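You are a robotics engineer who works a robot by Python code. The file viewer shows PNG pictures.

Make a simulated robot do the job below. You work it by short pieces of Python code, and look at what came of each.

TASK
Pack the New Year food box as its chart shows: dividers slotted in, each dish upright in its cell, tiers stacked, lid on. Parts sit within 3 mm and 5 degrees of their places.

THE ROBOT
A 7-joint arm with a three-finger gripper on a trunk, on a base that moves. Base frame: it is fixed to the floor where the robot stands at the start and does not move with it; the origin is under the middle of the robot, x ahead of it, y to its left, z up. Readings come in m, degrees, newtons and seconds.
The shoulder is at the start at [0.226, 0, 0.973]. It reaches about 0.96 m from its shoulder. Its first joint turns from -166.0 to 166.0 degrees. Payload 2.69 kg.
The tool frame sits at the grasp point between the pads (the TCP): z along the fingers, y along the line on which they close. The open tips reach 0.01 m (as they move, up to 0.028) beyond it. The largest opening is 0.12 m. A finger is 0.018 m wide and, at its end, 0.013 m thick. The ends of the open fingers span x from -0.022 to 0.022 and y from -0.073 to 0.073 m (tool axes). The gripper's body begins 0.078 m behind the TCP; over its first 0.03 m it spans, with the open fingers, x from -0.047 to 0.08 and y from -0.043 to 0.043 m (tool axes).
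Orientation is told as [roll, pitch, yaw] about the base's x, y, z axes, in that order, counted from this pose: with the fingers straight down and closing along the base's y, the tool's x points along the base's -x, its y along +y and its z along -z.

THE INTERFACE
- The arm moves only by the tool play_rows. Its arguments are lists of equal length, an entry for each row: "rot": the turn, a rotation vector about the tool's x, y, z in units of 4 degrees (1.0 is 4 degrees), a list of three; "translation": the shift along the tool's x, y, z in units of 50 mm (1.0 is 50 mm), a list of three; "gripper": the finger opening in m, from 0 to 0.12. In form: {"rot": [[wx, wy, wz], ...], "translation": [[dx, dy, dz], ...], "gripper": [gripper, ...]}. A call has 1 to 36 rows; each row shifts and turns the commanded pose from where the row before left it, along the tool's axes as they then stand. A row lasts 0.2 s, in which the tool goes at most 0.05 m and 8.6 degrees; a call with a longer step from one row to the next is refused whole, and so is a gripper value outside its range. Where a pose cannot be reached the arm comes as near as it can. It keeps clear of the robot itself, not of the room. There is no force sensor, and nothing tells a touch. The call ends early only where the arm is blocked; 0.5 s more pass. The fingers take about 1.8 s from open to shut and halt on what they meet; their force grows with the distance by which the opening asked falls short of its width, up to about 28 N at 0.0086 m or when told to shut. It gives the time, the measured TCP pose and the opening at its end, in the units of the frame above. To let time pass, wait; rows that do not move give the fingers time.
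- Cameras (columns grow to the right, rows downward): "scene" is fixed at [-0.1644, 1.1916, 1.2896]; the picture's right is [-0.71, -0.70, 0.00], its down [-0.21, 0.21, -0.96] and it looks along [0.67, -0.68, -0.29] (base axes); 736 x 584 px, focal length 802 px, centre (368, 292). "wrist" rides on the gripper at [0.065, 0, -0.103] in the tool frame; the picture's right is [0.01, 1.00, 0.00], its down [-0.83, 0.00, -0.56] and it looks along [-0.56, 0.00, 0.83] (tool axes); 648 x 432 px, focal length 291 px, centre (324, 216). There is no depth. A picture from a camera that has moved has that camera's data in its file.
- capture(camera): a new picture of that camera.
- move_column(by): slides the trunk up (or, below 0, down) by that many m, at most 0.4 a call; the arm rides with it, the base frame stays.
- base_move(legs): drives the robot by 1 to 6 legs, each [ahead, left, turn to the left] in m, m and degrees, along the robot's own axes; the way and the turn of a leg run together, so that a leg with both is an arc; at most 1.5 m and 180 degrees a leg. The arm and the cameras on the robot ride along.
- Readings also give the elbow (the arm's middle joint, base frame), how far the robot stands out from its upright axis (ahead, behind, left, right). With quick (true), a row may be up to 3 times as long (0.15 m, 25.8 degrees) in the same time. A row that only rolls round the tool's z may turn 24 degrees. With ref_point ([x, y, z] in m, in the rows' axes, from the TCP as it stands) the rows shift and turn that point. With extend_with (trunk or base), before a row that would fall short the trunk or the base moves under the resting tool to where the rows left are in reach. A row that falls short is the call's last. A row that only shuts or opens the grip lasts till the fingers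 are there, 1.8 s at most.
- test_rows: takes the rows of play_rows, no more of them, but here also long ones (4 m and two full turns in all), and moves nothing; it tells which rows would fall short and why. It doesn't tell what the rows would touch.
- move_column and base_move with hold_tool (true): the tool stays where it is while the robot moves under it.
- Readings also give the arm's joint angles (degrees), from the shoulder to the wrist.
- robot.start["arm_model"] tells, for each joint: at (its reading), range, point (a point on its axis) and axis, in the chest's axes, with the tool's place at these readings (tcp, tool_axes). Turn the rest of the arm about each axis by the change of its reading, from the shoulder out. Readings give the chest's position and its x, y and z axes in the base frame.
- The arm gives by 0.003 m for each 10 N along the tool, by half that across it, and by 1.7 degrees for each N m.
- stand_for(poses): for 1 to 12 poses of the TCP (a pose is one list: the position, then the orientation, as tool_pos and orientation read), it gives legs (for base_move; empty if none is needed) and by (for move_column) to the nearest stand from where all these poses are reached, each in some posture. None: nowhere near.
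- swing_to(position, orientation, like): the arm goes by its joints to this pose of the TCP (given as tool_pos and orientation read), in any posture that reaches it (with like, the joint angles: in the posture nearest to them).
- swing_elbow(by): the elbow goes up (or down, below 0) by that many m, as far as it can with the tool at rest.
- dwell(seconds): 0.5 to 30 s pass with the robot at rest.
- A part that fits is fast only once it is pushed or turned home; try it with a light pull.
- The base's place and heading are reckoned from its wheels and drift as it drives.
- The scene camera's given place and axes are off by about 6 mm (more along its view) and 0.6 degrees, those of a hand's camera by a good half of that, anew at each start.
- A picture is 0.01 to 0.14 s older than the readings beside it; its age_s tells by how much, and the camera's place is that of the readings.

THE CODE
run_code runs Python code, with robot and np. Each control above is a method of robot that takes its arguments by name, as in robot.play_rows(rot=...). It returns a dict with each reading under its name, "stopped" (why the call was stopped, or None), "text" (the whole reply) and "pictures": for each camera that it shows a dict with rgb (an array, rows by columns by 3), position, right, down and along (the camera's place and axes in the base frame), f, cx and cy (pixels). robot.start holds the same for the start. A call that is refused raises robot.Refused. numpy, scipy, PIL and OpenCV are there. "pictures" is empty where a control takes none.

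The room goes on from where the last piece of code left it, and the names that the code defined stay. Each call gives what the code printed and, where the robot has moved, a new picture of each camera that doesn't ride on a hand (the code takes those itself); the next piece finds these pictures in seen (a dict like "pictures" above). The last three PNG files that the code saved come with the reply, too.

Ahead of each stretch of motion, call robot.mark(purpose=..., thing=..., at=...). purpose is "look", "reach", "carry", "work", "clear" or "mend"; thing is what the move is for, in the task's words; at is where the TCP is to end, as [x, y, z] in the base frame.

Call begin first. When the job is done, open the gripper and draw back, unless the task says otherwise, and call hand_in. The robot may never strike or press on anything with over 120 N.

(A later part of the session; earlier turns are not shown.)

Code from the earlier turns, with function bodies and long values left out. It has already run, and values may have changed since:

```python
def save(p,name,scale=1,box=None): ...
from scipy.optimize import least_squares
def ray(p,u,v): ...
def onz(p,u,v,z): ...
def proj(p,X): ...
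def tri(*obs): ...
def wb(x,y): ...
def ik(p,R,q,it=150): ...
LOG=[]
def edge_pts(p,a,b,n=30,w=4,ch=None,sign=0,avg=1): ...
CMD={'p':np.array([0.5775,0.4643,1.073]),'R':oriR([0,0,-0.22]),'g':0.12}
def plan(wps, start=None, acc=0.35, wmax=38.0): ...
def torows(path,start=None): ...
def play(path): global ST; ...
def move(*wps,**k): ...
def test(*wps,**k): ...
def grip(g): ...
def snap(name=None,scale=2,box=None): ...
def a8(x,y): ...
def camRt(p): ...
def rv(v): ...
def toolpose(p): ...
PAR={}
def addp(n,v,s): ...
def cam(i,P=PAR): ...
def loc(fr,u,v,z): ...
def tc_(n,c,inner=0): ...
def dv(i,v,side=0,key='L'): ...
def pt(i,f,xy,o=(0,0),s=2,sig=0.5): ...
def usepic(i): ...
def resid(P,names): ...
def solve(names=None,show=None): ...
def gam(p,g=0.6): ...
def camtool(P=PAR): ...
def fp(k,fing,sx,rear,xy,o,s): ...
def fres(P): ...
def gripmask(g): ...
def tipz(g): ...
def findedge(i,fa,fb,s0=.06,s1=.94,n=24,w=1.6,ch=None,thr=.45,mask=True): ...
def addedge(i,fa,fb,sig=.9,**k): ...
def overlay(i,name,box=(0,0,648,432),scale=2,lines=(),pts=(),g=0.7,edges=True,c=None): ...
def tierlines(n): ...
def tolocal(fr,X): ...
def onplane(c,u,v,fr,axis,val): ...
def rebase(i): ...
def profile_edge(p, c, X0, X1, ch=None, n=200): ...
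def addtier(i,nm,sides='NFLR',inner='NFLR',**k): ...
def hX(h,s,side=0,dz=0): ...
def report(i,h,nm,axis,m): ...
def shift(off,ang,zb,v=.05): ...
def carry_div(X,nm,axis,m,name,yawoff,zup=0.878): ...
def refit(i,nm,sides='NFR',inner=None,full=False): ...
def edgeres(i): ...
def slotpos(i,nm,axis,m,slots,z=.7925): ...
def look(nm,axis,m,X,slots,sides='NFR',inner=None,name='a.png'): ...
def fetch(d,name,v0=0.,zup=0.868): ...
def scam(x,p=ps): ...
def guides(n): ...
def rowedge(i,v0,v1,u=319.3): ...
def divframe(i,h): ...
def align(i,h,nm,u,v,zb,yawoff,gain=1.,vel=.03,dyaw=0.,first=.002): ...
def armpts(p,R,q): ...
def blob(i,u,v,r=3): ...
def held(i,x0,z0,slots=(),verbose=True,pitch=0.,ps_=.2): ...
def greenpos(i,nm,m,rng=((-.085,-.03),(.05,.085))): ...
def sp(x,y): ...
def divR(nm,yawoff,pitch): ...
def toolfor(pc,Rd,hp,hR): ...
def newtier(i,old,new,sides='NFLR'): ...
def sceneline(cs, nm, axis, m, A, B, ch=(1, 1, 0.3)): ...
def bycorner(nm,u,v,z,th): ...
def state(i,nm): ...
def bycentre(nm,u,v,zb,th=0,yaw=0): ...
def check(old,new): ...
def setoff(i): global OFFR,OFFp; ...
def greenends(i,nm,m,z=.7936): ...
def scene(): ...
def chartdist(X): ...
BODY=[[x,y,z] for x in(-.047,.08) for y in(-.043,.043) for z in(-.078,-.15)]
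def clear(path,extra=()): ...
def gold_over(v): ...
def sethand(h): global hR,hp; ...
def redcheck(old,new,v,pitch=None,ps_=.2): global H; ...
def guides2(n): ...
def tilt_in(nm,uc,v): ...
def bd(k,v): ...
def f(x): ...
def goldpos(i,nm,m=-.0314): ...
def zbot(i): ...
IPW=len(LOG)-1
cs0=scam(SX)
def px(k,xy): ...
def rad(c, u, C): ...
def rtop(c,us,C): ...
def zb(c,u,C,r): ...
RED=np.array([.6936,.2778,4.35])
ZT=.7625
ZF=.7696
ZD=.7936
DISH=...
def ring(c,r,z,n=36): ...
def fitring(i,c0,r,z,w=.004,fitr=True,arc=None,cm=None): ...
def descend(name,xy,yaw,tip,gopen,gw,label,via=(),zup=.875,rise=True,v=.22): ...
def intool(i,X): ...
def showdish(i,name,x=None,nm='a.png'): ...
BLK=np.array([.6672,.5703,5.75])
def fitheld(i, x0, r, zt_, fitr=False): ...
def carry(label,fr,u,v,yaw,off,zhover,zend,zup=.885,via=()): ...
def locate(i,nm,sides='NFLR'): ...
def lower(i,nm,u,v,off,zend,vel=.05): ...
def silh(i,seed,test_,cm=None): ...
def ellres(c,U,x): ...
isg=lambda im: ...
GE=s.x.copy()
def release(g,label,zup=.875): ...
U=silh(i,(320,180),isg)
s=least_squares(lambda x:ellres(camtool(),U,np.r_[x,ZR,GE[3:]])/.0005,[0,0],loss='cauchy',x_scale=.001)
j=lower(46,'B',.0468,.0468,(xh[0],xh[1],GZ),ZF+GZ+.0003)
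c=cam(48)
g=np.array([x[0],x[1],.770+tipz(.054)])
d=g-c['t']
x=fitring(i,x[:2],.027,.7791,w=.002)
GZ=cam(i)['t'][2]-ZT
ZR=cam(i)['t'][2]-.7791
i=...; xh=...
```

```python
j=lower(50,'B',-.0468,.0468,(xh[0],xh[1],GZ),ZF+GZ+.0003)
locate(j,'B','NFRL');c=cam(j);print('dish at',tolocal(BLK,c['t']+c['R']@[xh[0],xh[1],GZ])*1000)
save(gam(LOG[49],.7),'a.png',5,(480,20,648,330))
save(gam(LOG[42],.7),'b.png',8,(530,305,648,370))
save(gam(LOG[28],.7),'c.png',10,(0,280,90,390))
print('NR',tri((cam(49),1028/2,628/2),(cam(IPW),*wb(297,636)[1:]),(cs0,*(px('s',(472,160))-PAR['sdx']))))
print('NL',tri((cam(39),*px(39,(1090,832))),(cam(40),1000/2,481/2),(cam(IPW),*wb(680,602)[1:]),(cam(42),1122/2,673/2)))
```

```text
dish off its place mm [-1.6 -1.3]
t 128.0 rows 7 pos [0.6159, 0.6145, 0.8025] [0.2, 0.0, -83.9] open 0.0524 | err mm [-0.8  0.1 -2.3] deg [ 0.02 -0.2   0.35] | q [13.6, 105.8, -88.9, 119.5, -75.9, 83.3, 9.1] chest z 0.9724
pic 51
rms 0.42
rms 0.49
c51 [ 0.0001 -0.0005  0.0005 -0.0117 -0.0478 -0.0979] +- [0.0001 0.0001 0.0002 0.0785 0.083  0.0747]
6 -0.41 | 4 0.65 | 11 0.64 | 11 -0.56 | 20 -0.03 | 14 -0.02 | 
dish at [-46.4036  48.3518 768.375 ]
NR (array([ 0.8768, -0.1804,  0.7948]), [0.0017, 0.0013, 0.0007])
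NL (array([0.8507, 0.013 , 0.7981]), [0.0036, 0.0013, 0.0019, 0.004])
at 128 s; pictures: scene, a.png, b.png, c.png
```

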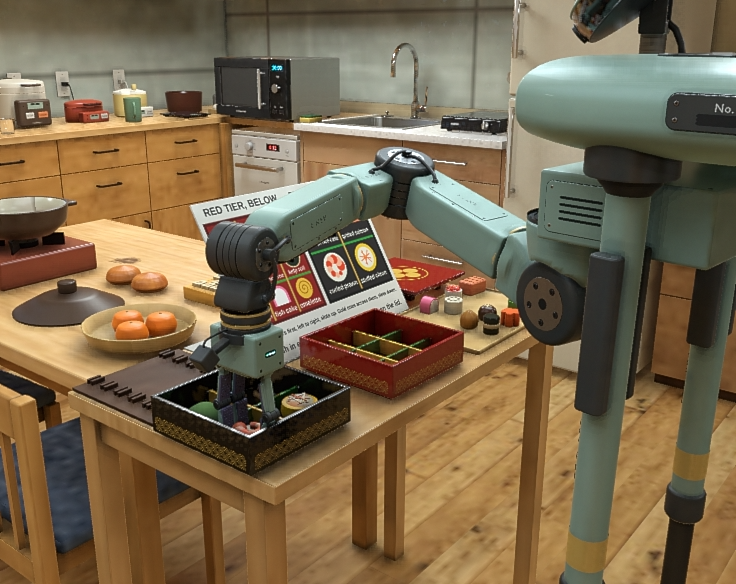

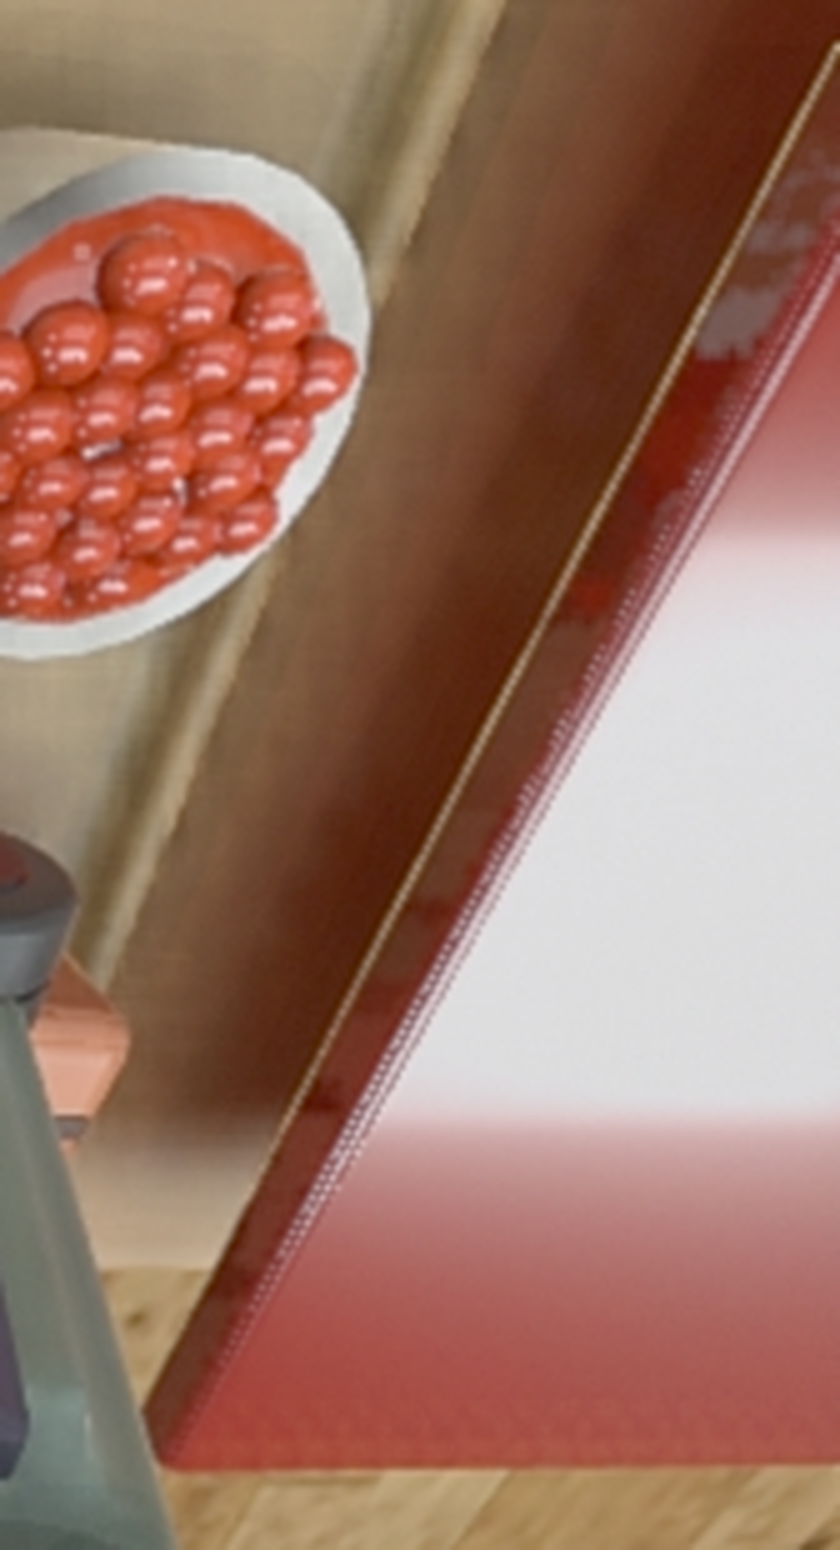

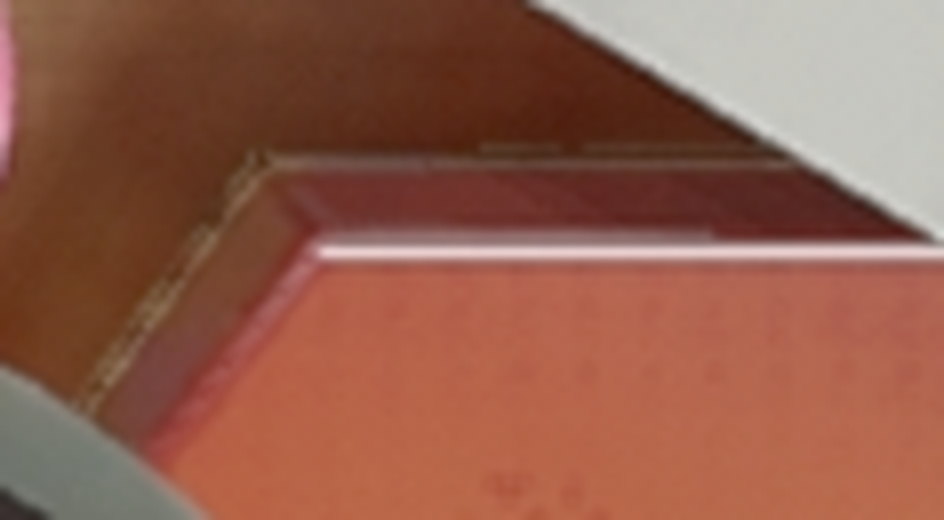

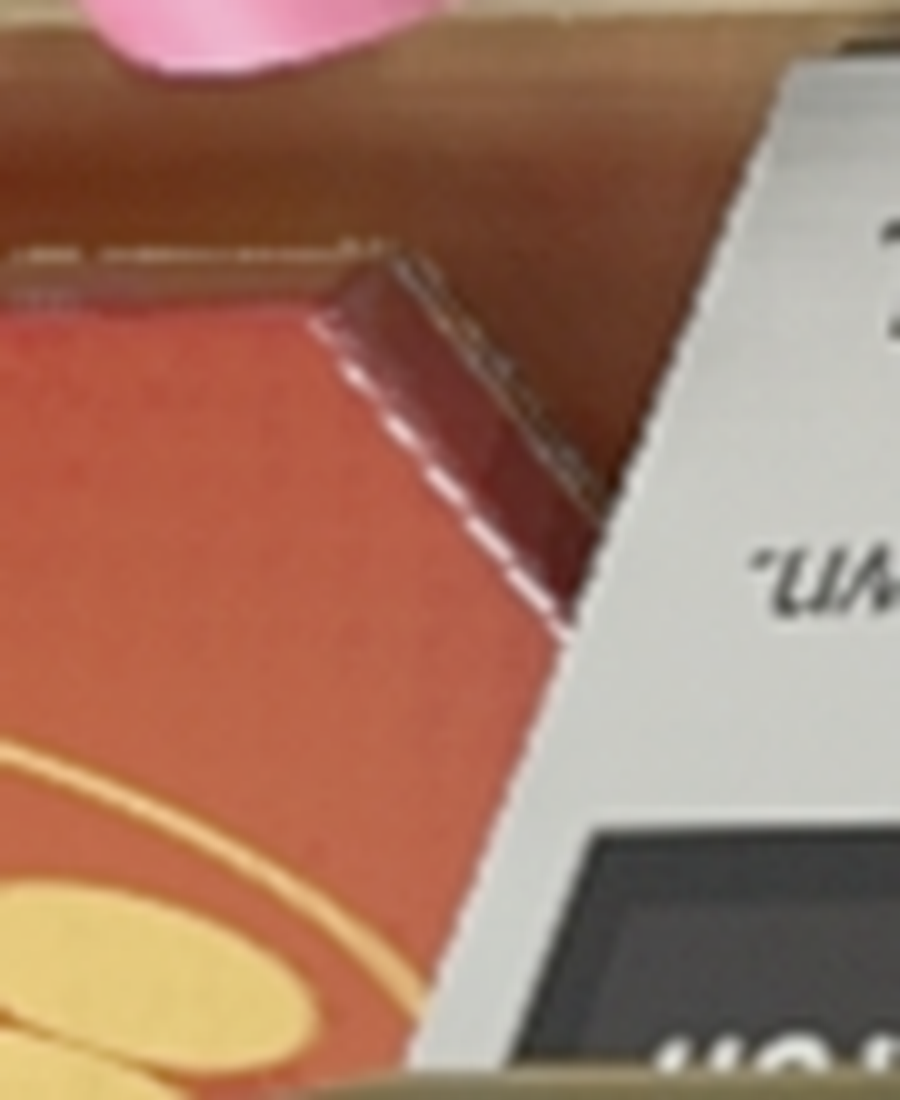

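```python
release(.0575,'curled prawn');DISH['prawn']['done']=1
g=DISH['salmon']['c'];p0=CMD['p'].copy()
wp=[dict(p=[p0[0],p0[1],.875],v=.12,r=.025),dict(p=[.735,.05,.88],o=[0,0,-135],g=.07,v=.22,r=.12),dict(p=[g[0],g[1],.875],o=[0,0,-179],v=.22,r=.02),dict(p=[g[0],g[1],.85],v=.1)]
BODY+=[[.115,y,z] for y in(-.03,.03) for z in(-.09,-.15)]
pa=plan(wp);clear(pa);print(robot.test_rows(**torows(pa))['text'])
robot.mark(purpose='reach',thing='grilled salmon',at=[g[0],g[1],.8])
play(pa)
snap();i=len(LOG)-1;usepic(i)
def box(c,yaw,hx,hy,z):
    fr=[c[0],c[1],yaw];Q=[loc(fr,a*hx,b*hy,z) for a,b in[(1,1),(1,-1),(-1,-1),(-1,1),(1,1)]];return list(zip(Q[:-1],Q[1:]))
overlay(i,'a.png',lines=box(g,.7,.017,.0275,.7887),g=.85)
```

```text
t 128.6 rows 1 pos [0.616, 0.6145, 0.8025] [0.2, 0.0, -83.9] open 0.0578 | err mm [-0.7  0.1 -2.3] deg [ 0.02 -0.2   0.35] | q [13.6, 105.8, -88.9, 119.6, -75.9, 83.3, 9.1] chest z 0.9723
chart clearance hand 0.079 forearm axis 0.251 q [ 65. 102. -95.  44. -78.  95. -22.]
every row is in reach
t 134.0 rows 25 pos [0.8368, -0.1581, 0.8492] [0.0, 0.3, -178.9] open 0.07 | err mm [-0.4 -3.1 -0.8] deg [ 0.01 -0.3   0.1 ] | q [64.4, 99.7, -89.0, 43.3, -83.9, 97.5, -21.9] chest z 0.9719
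pic 52
at 134 s; pictures: scene, a.png
```

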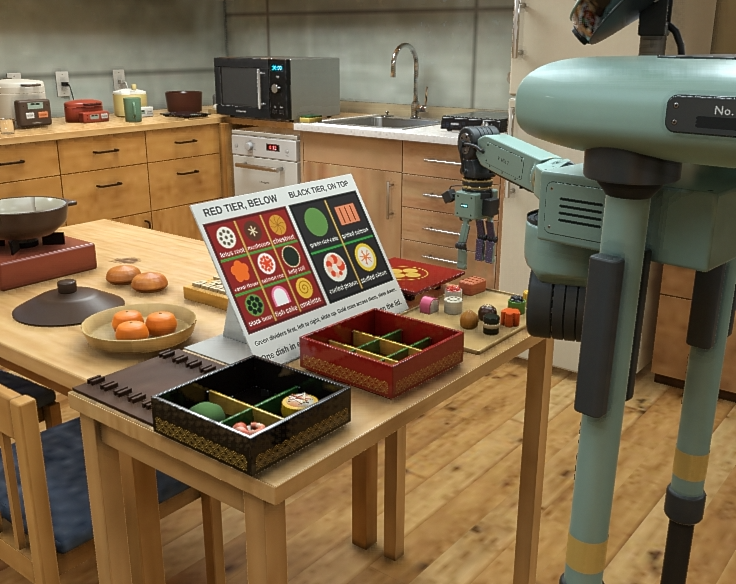

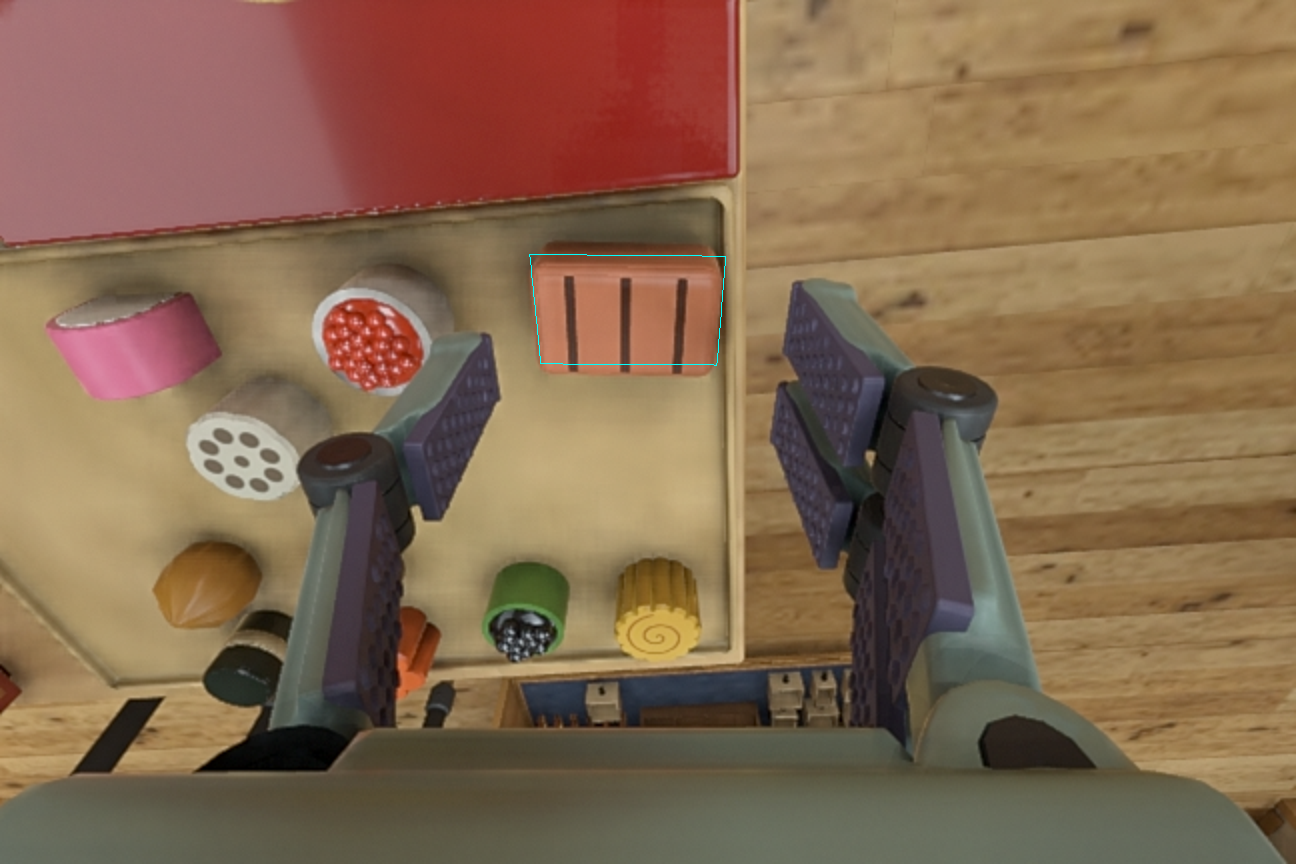

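```python
c52=cam(52);c49=cam(49);c48=cam(48);c45=cam(45);c42=cam(42)
sal=tri((c52,625.5/2,325/2),(cam(IPW),*px(IPW,(184,757))),(cs0,*(px('s',(513,200))-PAR['sdx'])));print('salmon',sal)
print('stripe',[onz(c52,u/2,v/2,sal[0][2]) for u,v in[(569,277),(574,371),(682,280),(677,372)]],'ends',onz(c52,531/2,268/2,sal[0][2]-.003),onz(c52,724/2,270/2,sal[0][2]-.003))
print('lotus',tri((c52,242/2,461/2),(c45,607/2,676/2),(cam(39),*px(39,(773,733)))))
print('omelette',tri((c52,657/2,636/2),(cam(40),*px(40,(330,1062))),(cam(39),*px(39,(131,844)))))
def ring2(name,pics,r,z,c0,w=.003):
    for it in range(3):
        ob=[];rs=[]
        for i in pics:
            x=fitring(i,c0,r,z,w=w if it==0 else .0012);ob.append((cam(i),*proj(cam(i),[x[0],x[1],z])));rs.append(x[2])
        X,e=tri(*ob);c0=X[:2];z=X[2];r=np.mean(rs)
    print(name,X,e,round(r,4));return X,r
import io,contextlib
def quiet(f,*a,**k):
    b=io.StringIO()
    with contextlib.redirect_stdout(b): o=f(*a,**k)
    print(b.getvalue().strip().split('\n')[-1]);return o
Xr,rr=quiet(ring2,'roe',[39,48,49,52],.018,.7885,[.8235,-.0765],.002)
Xb,rb=quiet(ring2,'beans',[40,48,49,52],.018,.786,[.689,-.1115],.0015)
overlay(49,'a.png',lines=ring(Xr,rr,Xr[2])+ring(Xb,rb,Xb[2]),g=.85)
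overlay(52,'b.png',lines=ring(Xr,rr,Xr[2])+ring(Xb,rb,Xb[2]),g=.85)
```

```text
salmon (array([ 0.8344, -0.1541,  0.7907]), [0.0002, 0.0008, 0.0007])
stripe [array([ 0.8483, -0.1382,  0.7907]), array([ 0.8186, -0.1382,  0.7907]), array([ 0.8481, -0.1702,  0.7907]), array([ 0.8189, -0.1702,  0.7907])] ends [ 0.8497 -0.1271  0.7877] [ 0.8503 -0.1823  0.7877]
lotus (array([ 0.7812, -0.0222,  0.7897]), [0.0, 0.0002, 0.0002])
omelette (array([ 0.6913, -0.1679,  0.7907]), [0.0001, 0.0006, 0.0007])
roe [ 0.8253 -0.0766  0.7882] [0.0001, 0.0005, 0.0003, 0.0002] 0.018
beans [ 0.6893 -0.1109  0.7865] [0.0003, 0.0005, 0.0005, 0.0006] 0.0173
at 134 s; pictures: a.png, b.png
```

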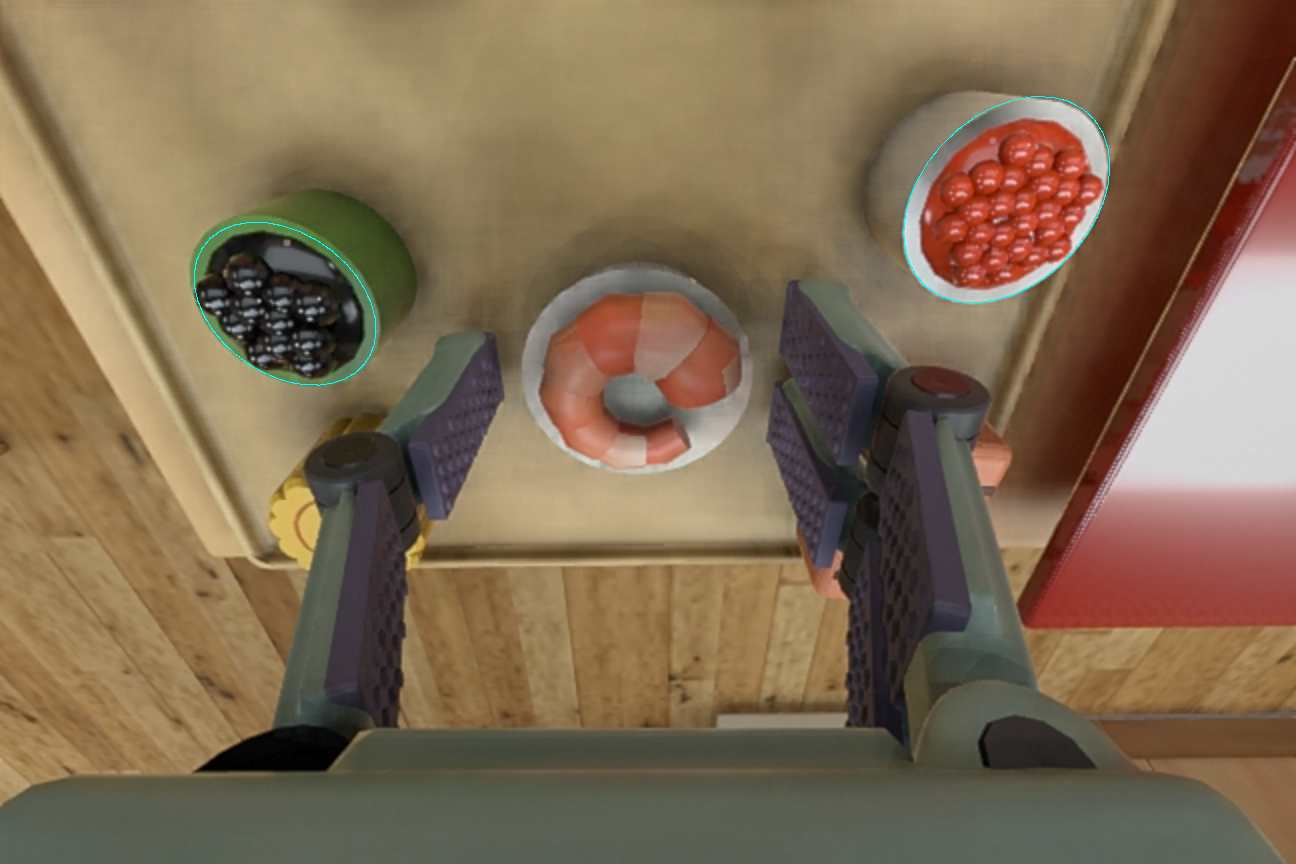

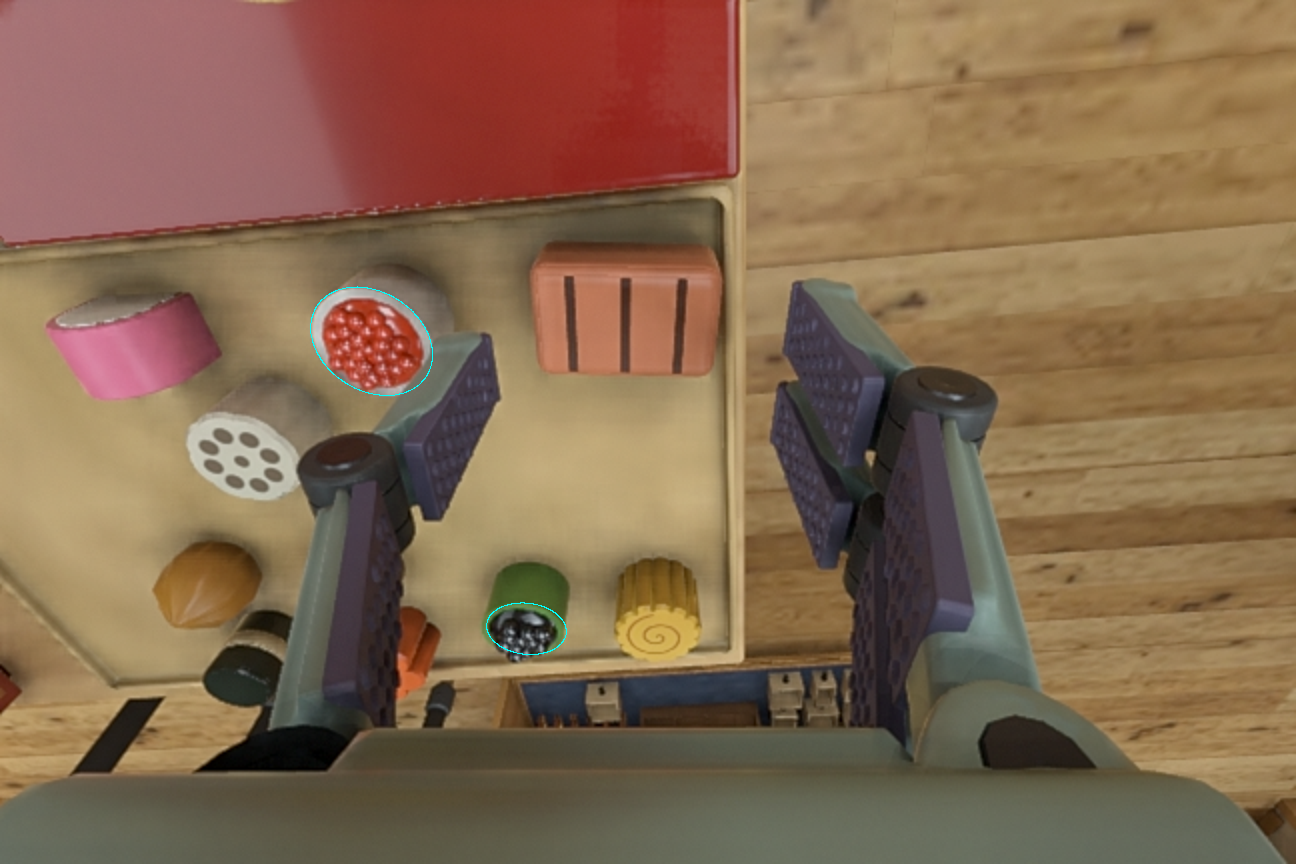

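```python
DISH['roe'].update(c=Xr[:2].copy(),r=.018,zr=.7882);DISH['beans'].update(c=Xb[:2].copy(),r=.0176,zr=.7865);DISH['lotus'].update(c=np.array([.7812,-.0218]),zr=.7902);DISH['omelette'].update(c=np.array([.6913,-.1678]),zr=.7907)
sc_=np.array([.8337,-.1544]);c=cam(52);g=np.array([*sc_,.775+tipz(.055)]);d=g-c['t']
move(dict(p=CMD['p']+[d[0],d[1]*.8,-.015],o=[0,0,-180],v=.08,r=.005),dict(p=CMD['p']+d*[1,.8,1],g=.068,v=.07))
snap();i=len(LOG)-1;usepic(i);c=cam(i)
q=onz(c,319.5,190,.7905);print(intool(i,[*sc_,ZT])*1000)
overlay(i,'b.png',lines=box(sc_,0,.019,.0277,.7895),g=.85)
GZ=c['t'][2]-ZT;xh=intool(i,[*sc_,ZT])
if np.abs(xh[:2]).max()<.003:
    grip(.0515)
    i=carry('grilled salmon',BLK,.0468,-.0468,-180,(xh[0],0),.8176+.006+GZ,ZF+GZ,via=[dict(p=[.755,.03,.885],v=.2,r=.1)])
    locate(i,'B','NFRL');c=cam(i)
    overlay(i,'a.png',lines=tierlines('B')+[(c['t']+c['R']@a,c['t']+c['R']@b) for a,b in box([xh[0],0],0,.019,.0277,GZ-.027)],g=.6)
```

```text
t 135.5 rows 5 pos [0.8347, -0.1539, 0.8035] [0.3, 0.2, -179.9] open 0.068 | err mm [ 0.8 -2.   1. ] deg [-0.3 -0.2  0.1] | q [67.0, 96.2, -90.3, 49.1, -85.2, 93.6, -18.0] chest z 0.9719
pic 53
[-1.0678 -0.0417 40.4366]
t 136.6 rows 1 pos [0.8347, -0.1539, 0.8038] [0.3, 0.2, -179.9] open 0.0549 | err mm [ 0.8 -2.   1.3] deg [-0.3 -0.2  0.1] | q [67.0, 96.3, -90.3, 49.2, -85.2, 93.6, -18.0] chest z 0.9719
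t 141.8 rows 24 pos [0.7195, 0.528, 0.8633] [-0.2, 0.4, -174.4] open 0.0549 | err mm [ 0.7 -1.3 -1.6] deg [ 0.24 -0.38 -0.15] | q [28.6, 108.3, -82.7, 111.7, -70.6, 89.6, 78.4] chest z 0.9719
pic 54
rms 0.68
rms 0.47
c54 [-0.0012 -0.0005  0.0006 -0.0158  0.0651 -0.1646] +- [0.0001 0.0002 0.0002 0.07   0.0705 0.0649]
19 0.21 | 15 -0.26 | 17 -0.17 | 21 0.06 | 33 0.12 | 15 -0.08 | 13 -0.11 | 12 -0.01 |
at 142 s; pictures: scene, b.png, a.png
```

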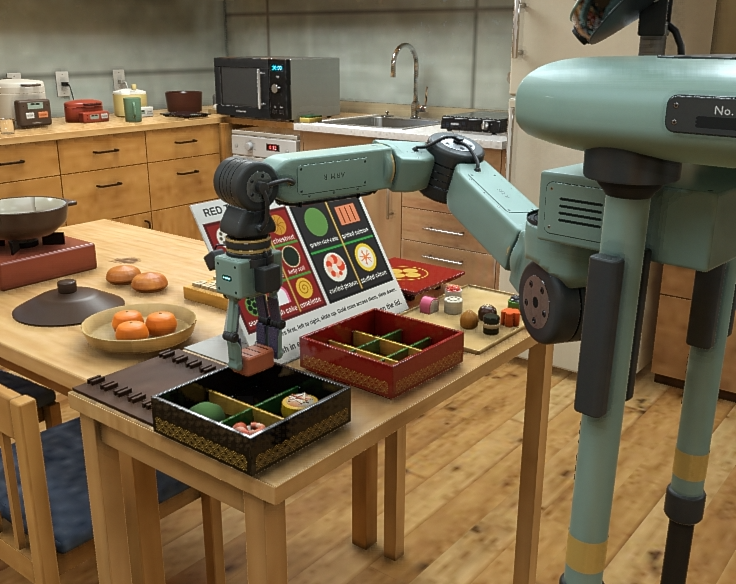

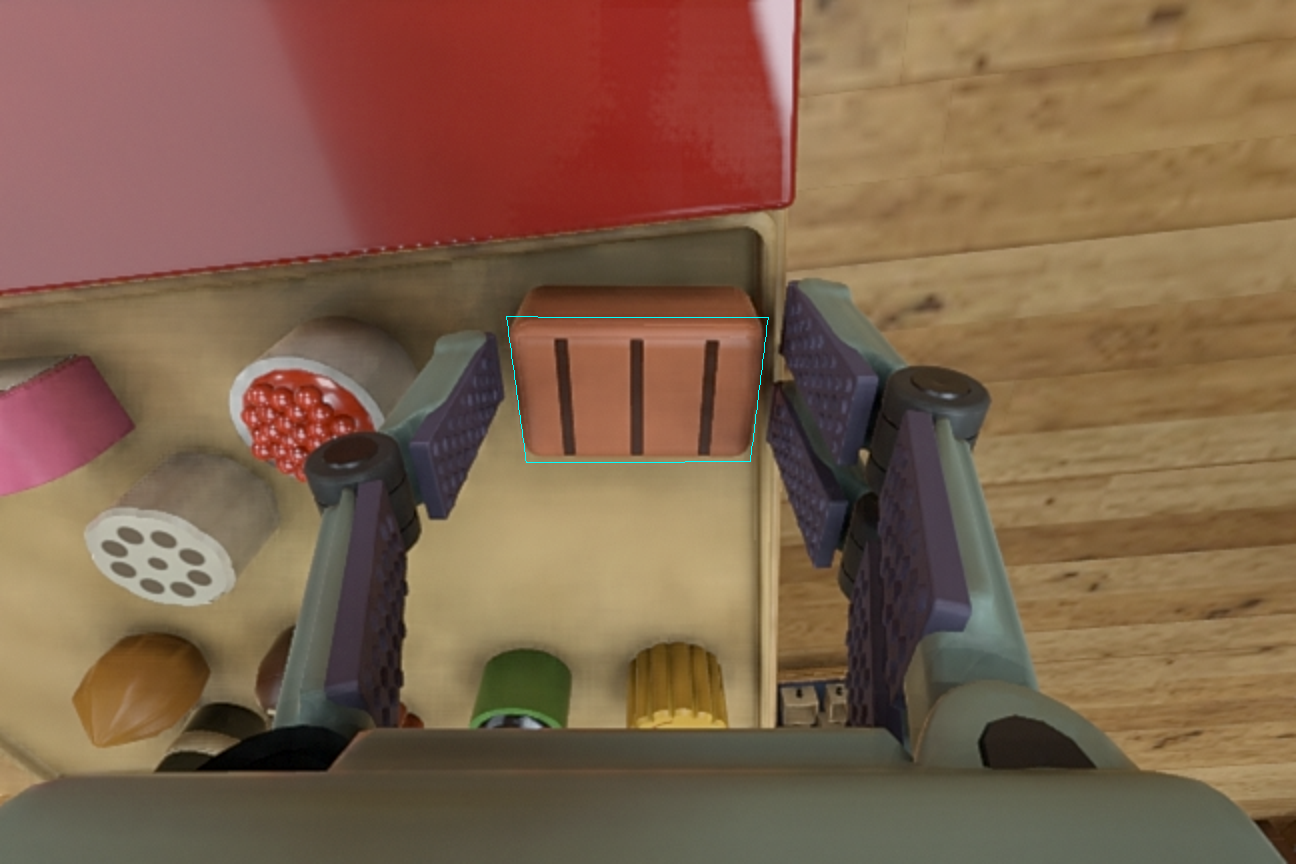

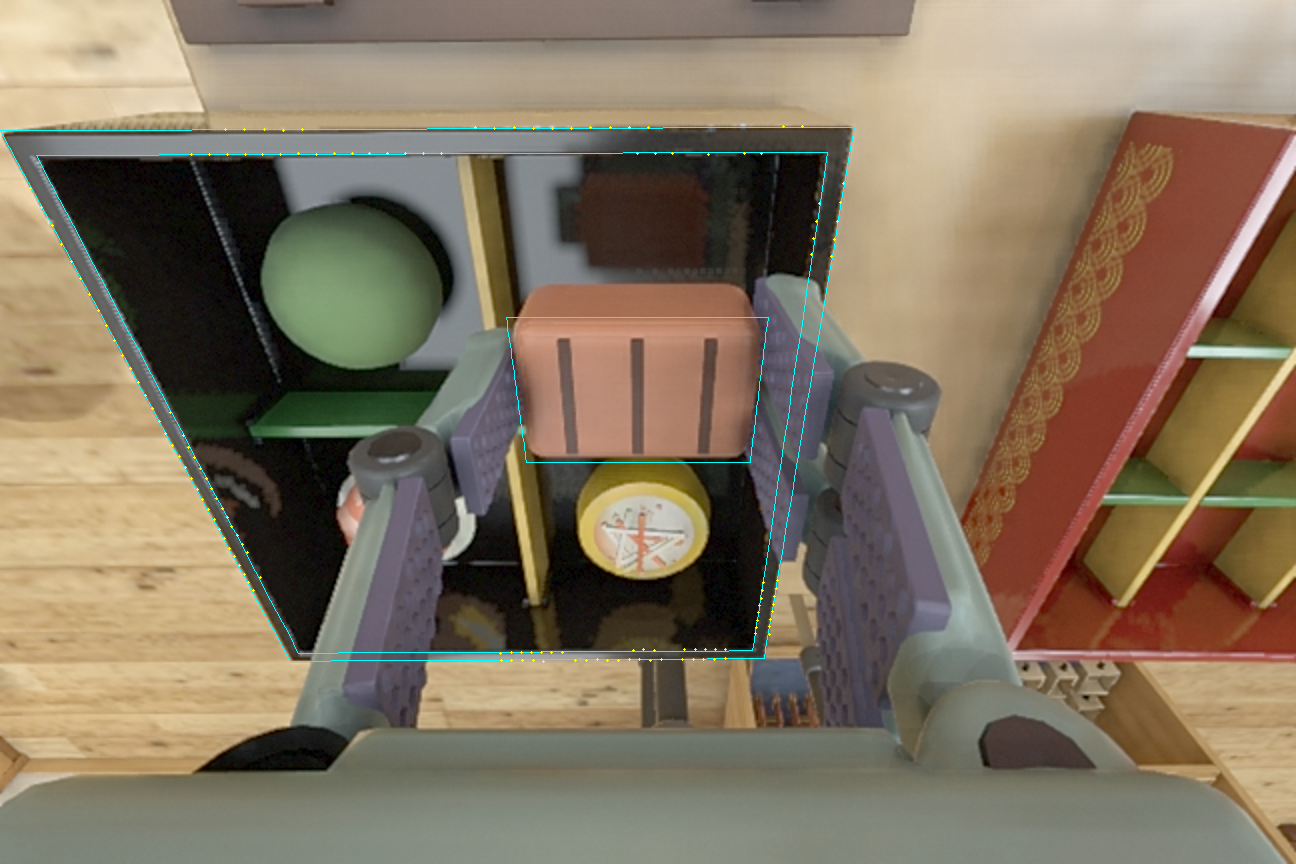

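```python
j=lower(54,'B',.0468,-.0468,(xh[0],0,GZ),ZF+GZ+.0006)
locate(j,'B','NFRL');c=cam(j);print('dish at',tolocal(BLK,c['t']+c['R']@[xh[0],0,GZ])*1000)
overlay(j,'b.png',lines=tierlines('B'),g=.6)
if c['t'][2]-GZ<ZF+.0025:
    release(.0595,'grilled salmon');DISH['salmon']['done']=1
    i=descend('roe',DISH['roe']['c'],-175.6,.7825,.05,.036,'salmon roe',via=[dict(p=[.755,.08,.878],v=.22,r=.1)])
    x=fitring(i,DISH['roe']['c'],.018,.7882,w=.002);showdish(i,'roe',x)
```

```text
dish off its place mm [-0.8 -0.8]
t 143.5 rows 7 pos [0.7203, 0.5297, 0.8123] [-0.2, 0.3, -174.4] open 0.0549 | err mm [ 0.7 -0.5  0.6] deg [ 0.23 -0.28 -0.15] | q [28.0, 105.1, -88.3, 113.7, -75.7, 85.4, 79.6] chest z 0.9719
pic 55
rms 0.96
rms 0.58
c55 [-0.0001 -0.0005 -0.0005 -0.0607  0.0007 -0.215 ] +- [0.0001 0.0005 0.0004 0.09   0.0771 0.0905]
23 0.07 | 16 -0.14 | 14 0.3 | 9 -0.65 | 
dish at [ 47.7255 -45.949  770.5562]
t 144.1 rows 1 pos [0.7202, 0.5296, 0.8124] [0.1, 0.2, -173.9] open 0.059 | err mm [ 0.6 -0.6  0.7] deg [-0.08 -0.21  0.35] | q [28.0, 105.1, -88.3, 113.7, -75.7, 85.4, 79.2] chest z 0.9719
t 148.9 rows 22 pos [0.826, -0.0754, 0.8133] [0.0, 0.2, -175.7] open 0.0504 | err mm [1.4 0.4 1.9] deg [ 0.02 -0.2  -0.1 ] | q [73.0, 95.9, -86.5, 70.3, -85.6, 95.1, -6.8] chest z 0.9724
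pic 56
ring [ 0.8245 -0.0758  0.018 ] inliers 68 of 72
roe in tool mm [-2.   0.2 50.5] tip above tray 22.6
at 149 s; pictures: scene, b.png, a.png
```

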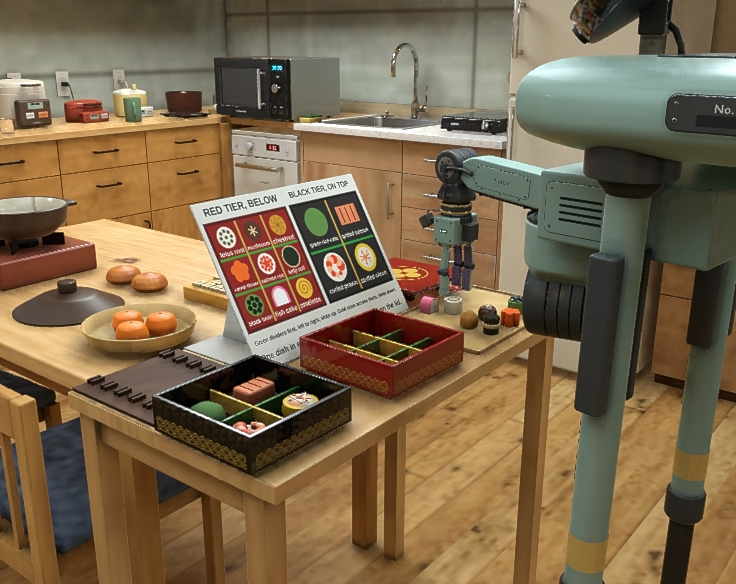

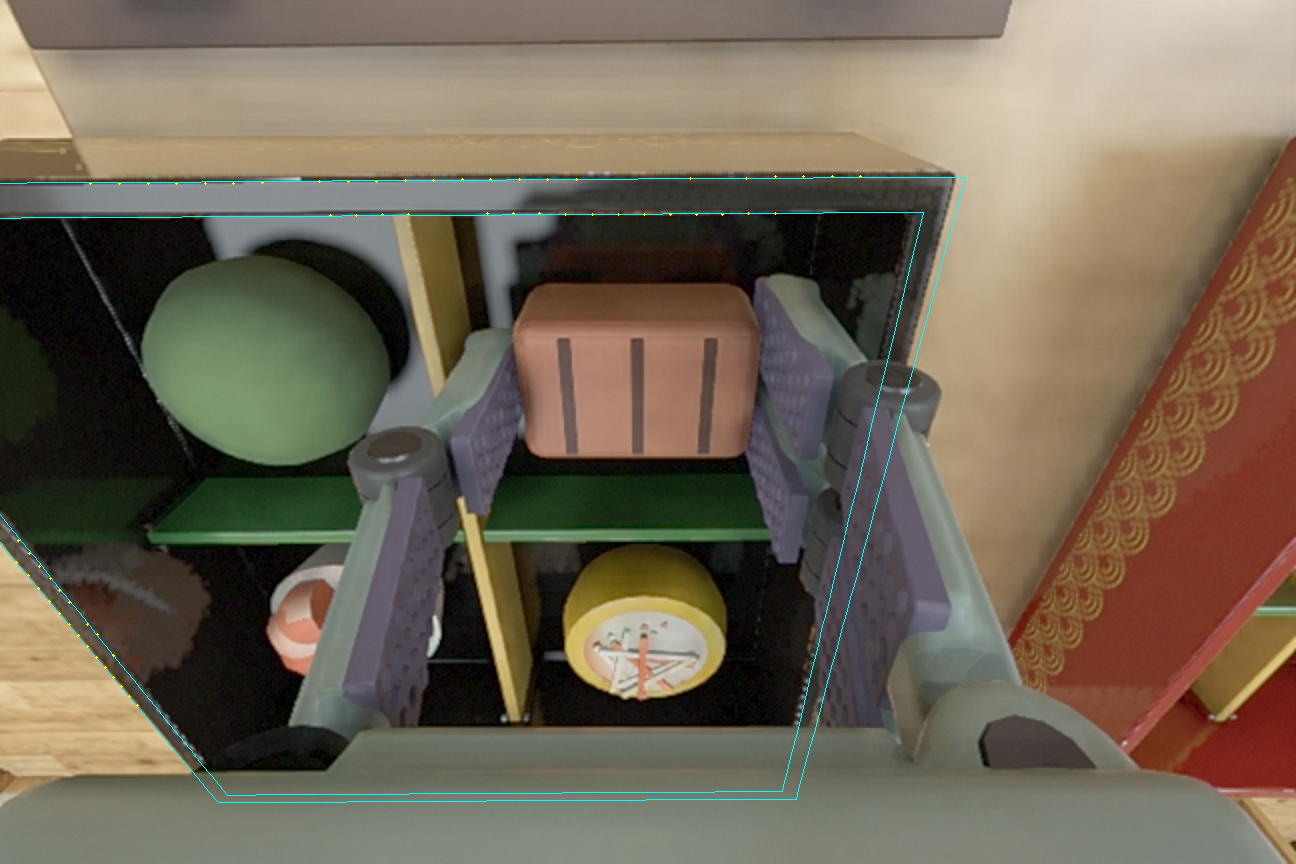

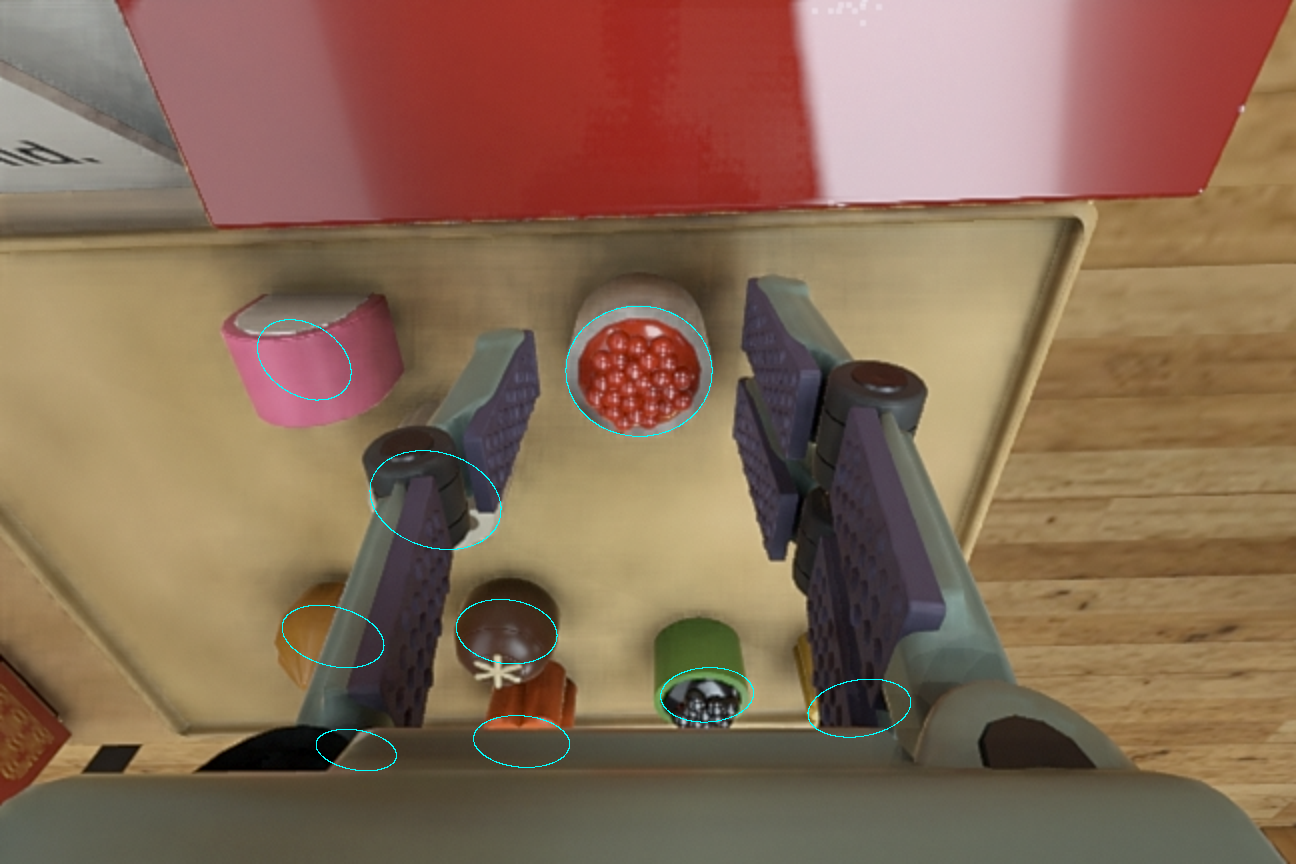

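```python
def trim(i,xy,tip,gw):
    c=cam(i);d=np.array([xy[0],xy[1],tip+tipz(gw)])-c['t'];print('trim mm',(d*1000).round(1))
    return d
def grasp(i,xy,tip,gw,gask,tol=(.0025,.0012)):
    d=trim(i,xy,tip,gw);dt=cam(i)['R'].T@d;z=cam(i)['t'][2]
    if abs(dt[0])>tol[0] or abs(dt[1])>.003 or abs(d[2])>tol[1]:
        move(dict(p=CMD['p']+d*[.85,.85,1],g=gw+.006,v=.03));z+=d[2]
    grip(gask);snap();j=len(LOG)-1;usepic(j)
    return (z+cam(j)['t'][2])/2
z=grasp(56,x[:2],.782,.036,.032);GZ=z-ZT;ZR=z-.7882;print(GZ)
ZP=ZD+.0013+.028
i=carry('salmon roe',RED,0,0,-180,(0,0),ZP+.014,ZP,via=[dict(p=[.745,.08,.885],v=.2,r=.1)])
locate(i,'R');xh=fitheld(i,(0,0),.018,ZR,True)
overlay(i,'a.png',lines=tierlines('R'),g=.8)
```

```text
trim mm [-1.9 -0.3 -3.1]
t 149.6 rows 2 pos [0.8245, -0.0772, 0.8092] [0.1, 0.2, -175.7] open 0.0425 | err mm [ 1.5 -1.1  0.9] deg [-0.08 -0.21 -0.1 ] | q [73.4, 95.6, -86.7, 70.8, -85.7, 94.8, -6.7] chest z 0.9724
t 150.5 rows 1 pos [0.8245, -0.0782, 0.8084] [0.0, 0.2, -175.7] open 0.0355 | err mm [ 1.5 -2.1  0.1] deg [ 0.02 -0.2  -0.1 ] | q [73.2, 95.6, -86.7, 70.5, -85.7, 94.8, -6.9] chest z 0.9724
pic 57
0.04665907737673647
t 154.4 rows 17 pos [0.6928, 0.276, 0.8371] [0.1, 0.2, -175.7] open 0.0355 | err mm [-0.1 -2.6 -0.7] deg [-0.08 -0.21 -0.05] | q [71.5, 104.8, -79.6, 128.7, -72.1, 88.5, 53.8] chest z 0.9723
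pic 58
rms 0.65
rms 0.64
c58 [-0.0007  0.0002  0.0002 -0.0298  0.0393  0.006 ] +- [0.0003 0.0001 0.0001 0.0788 0.0712 0.0646]
12 0.32 | 14 -0.53 | 28 -0.41 | 18 0.61 | 23 -0.71 | 19 0.87 | 
ring [-0.0018  0.0002  0.0166] inliers 35 of 58
at 154 s; pictures: scene, a.png
```

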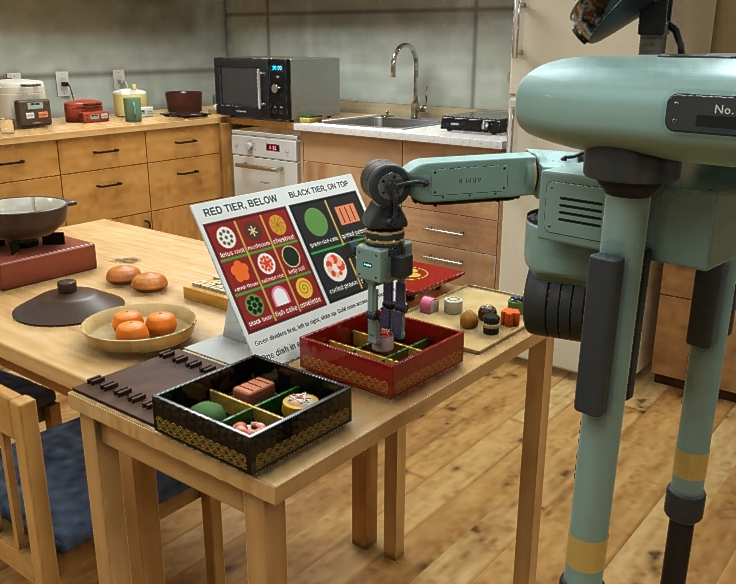

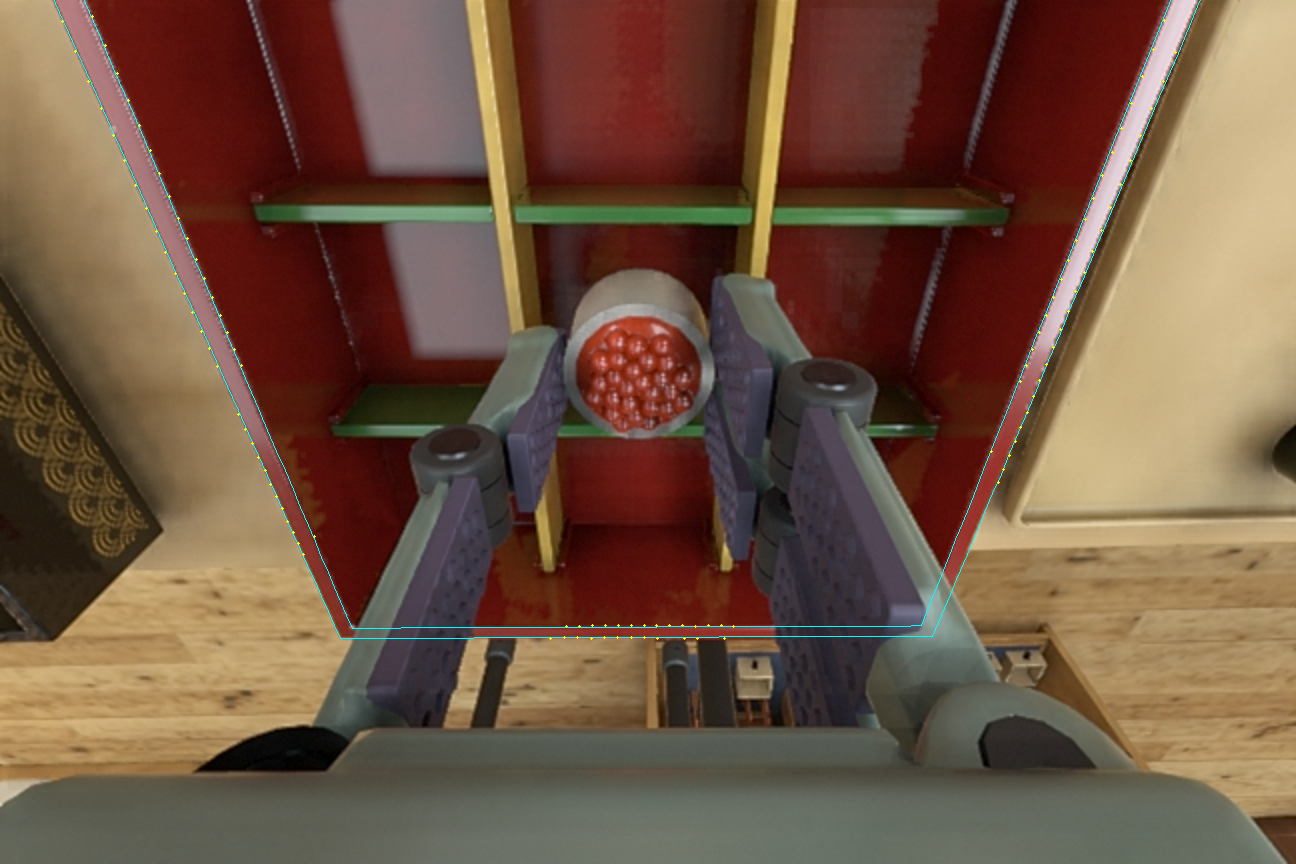

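```python
def heldxy(u,v,zt_): 
    ct=camtool();o,d=ray(ct,u/2,v/2);return (o+d*(zt_-o[2])/d[2])[:2]
xh=(heldxy(638.5,304,ZR)+heldxy(638.5,437,ZR))/2;print(xh)
def lower(i,nm,u,v,off,zend,vel=.05):
    c=cam(i);X=c['t']+c['R']@np.array(off);q=tolocal(PAR[nm],X);print('dish off its place mm',((q[:2]-[u,v])*1000).round(1))
    d=(loc(PAR[nm],u,v,0)[:2]-X[:2])*.8;p=CMD['p']+[d[0],d[1],0];dz=zend-c['t'][2]
    move(dict(p=p+[0,0,max(dz*.3,-.004)],v=vel*.6,r=.003),dict(p=p+[0,0,dz+.004],v=vel,r=.001),dict(p=p+[0,0,dz],v=.02))
    snap();j=len(LOG)-1;usepic(j);locate(j,nm);c=cam(j);q=tolocal(PAR[nm],c['t']+c['R']@np.array(off))
    print('dish off mm',((q[:2]-[u,v])*1000).round(1),'base above floor',round((q[2]-ZF)*1000,1),'tips above dividers',round((c['t'][2]-tipz(LOG[j]['open'])-ZD)*1000,1))
    return j
def ease(g,label):
    p0=CMD['p'];robot.mark(purpose='clear',thing=label,at=[p0[0],p0[1],.875]);grip(g);snap();k=len(LOG)-1;usepic(k);return k
j=lower(58,'R',0,0,(xh[0],xh[1],GZ),ZP,vel=.03)
k=ease(.0385,'salmon roe');PAR['c%d'%k]=PAR['c%d'%j].copy();LOG[k]['T']=LOG[j]['T']
overlay(k,'a.png',lines=tierlines('R')+ring(loc(RED,0,0,0),.018,ZF+.0257),g=.8)
```

```text
[0.0002 0.0001]
dish off its place mm [-0.9 -0.9]
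t 155.6 rows 4 pos [0.6952, 0.2787, 0.823] [0.1, 0.1, -175.7] open 0.0355 | err mm [ 1.7 -0.7  0.1] deg [-0.09 -0.11 -0.05] | q [70.9, 104.0, -81.9, 129.0, -74.1, 87.3, 54.2] chest z 0.9722
pic 59
rms 0.58
rms 0.54
c59 [-0.0004 -0.0004 -0.0001 -0.0606  0.0807  0.0174] +- [0.0003 0.0001 0.0001 0.0895 0.0731 0.0648]
15 0.4 | 13 -0.68 | 22 -0.61 | 22 0.52 | 9 -0.69 | 18 0.28 | 
dish off mm [1.2 0.4] base above floor 6.1 tips above dividers 0.8
t 156.2 rows 1 pos [0.6951, 0.2786, 0.8232] [0.1, 0.1, -175.7] open 0.0389 | err mm [ 1.6 -0.8  0.3] deg [-0.09 -0.11 -0.05] | q [71.0, 104.0, -81.8, 129.1, -74.1, 87.3, 54.2] chest z 0.9723
pic 60
at 156 s; pictures: scene, a.png
```

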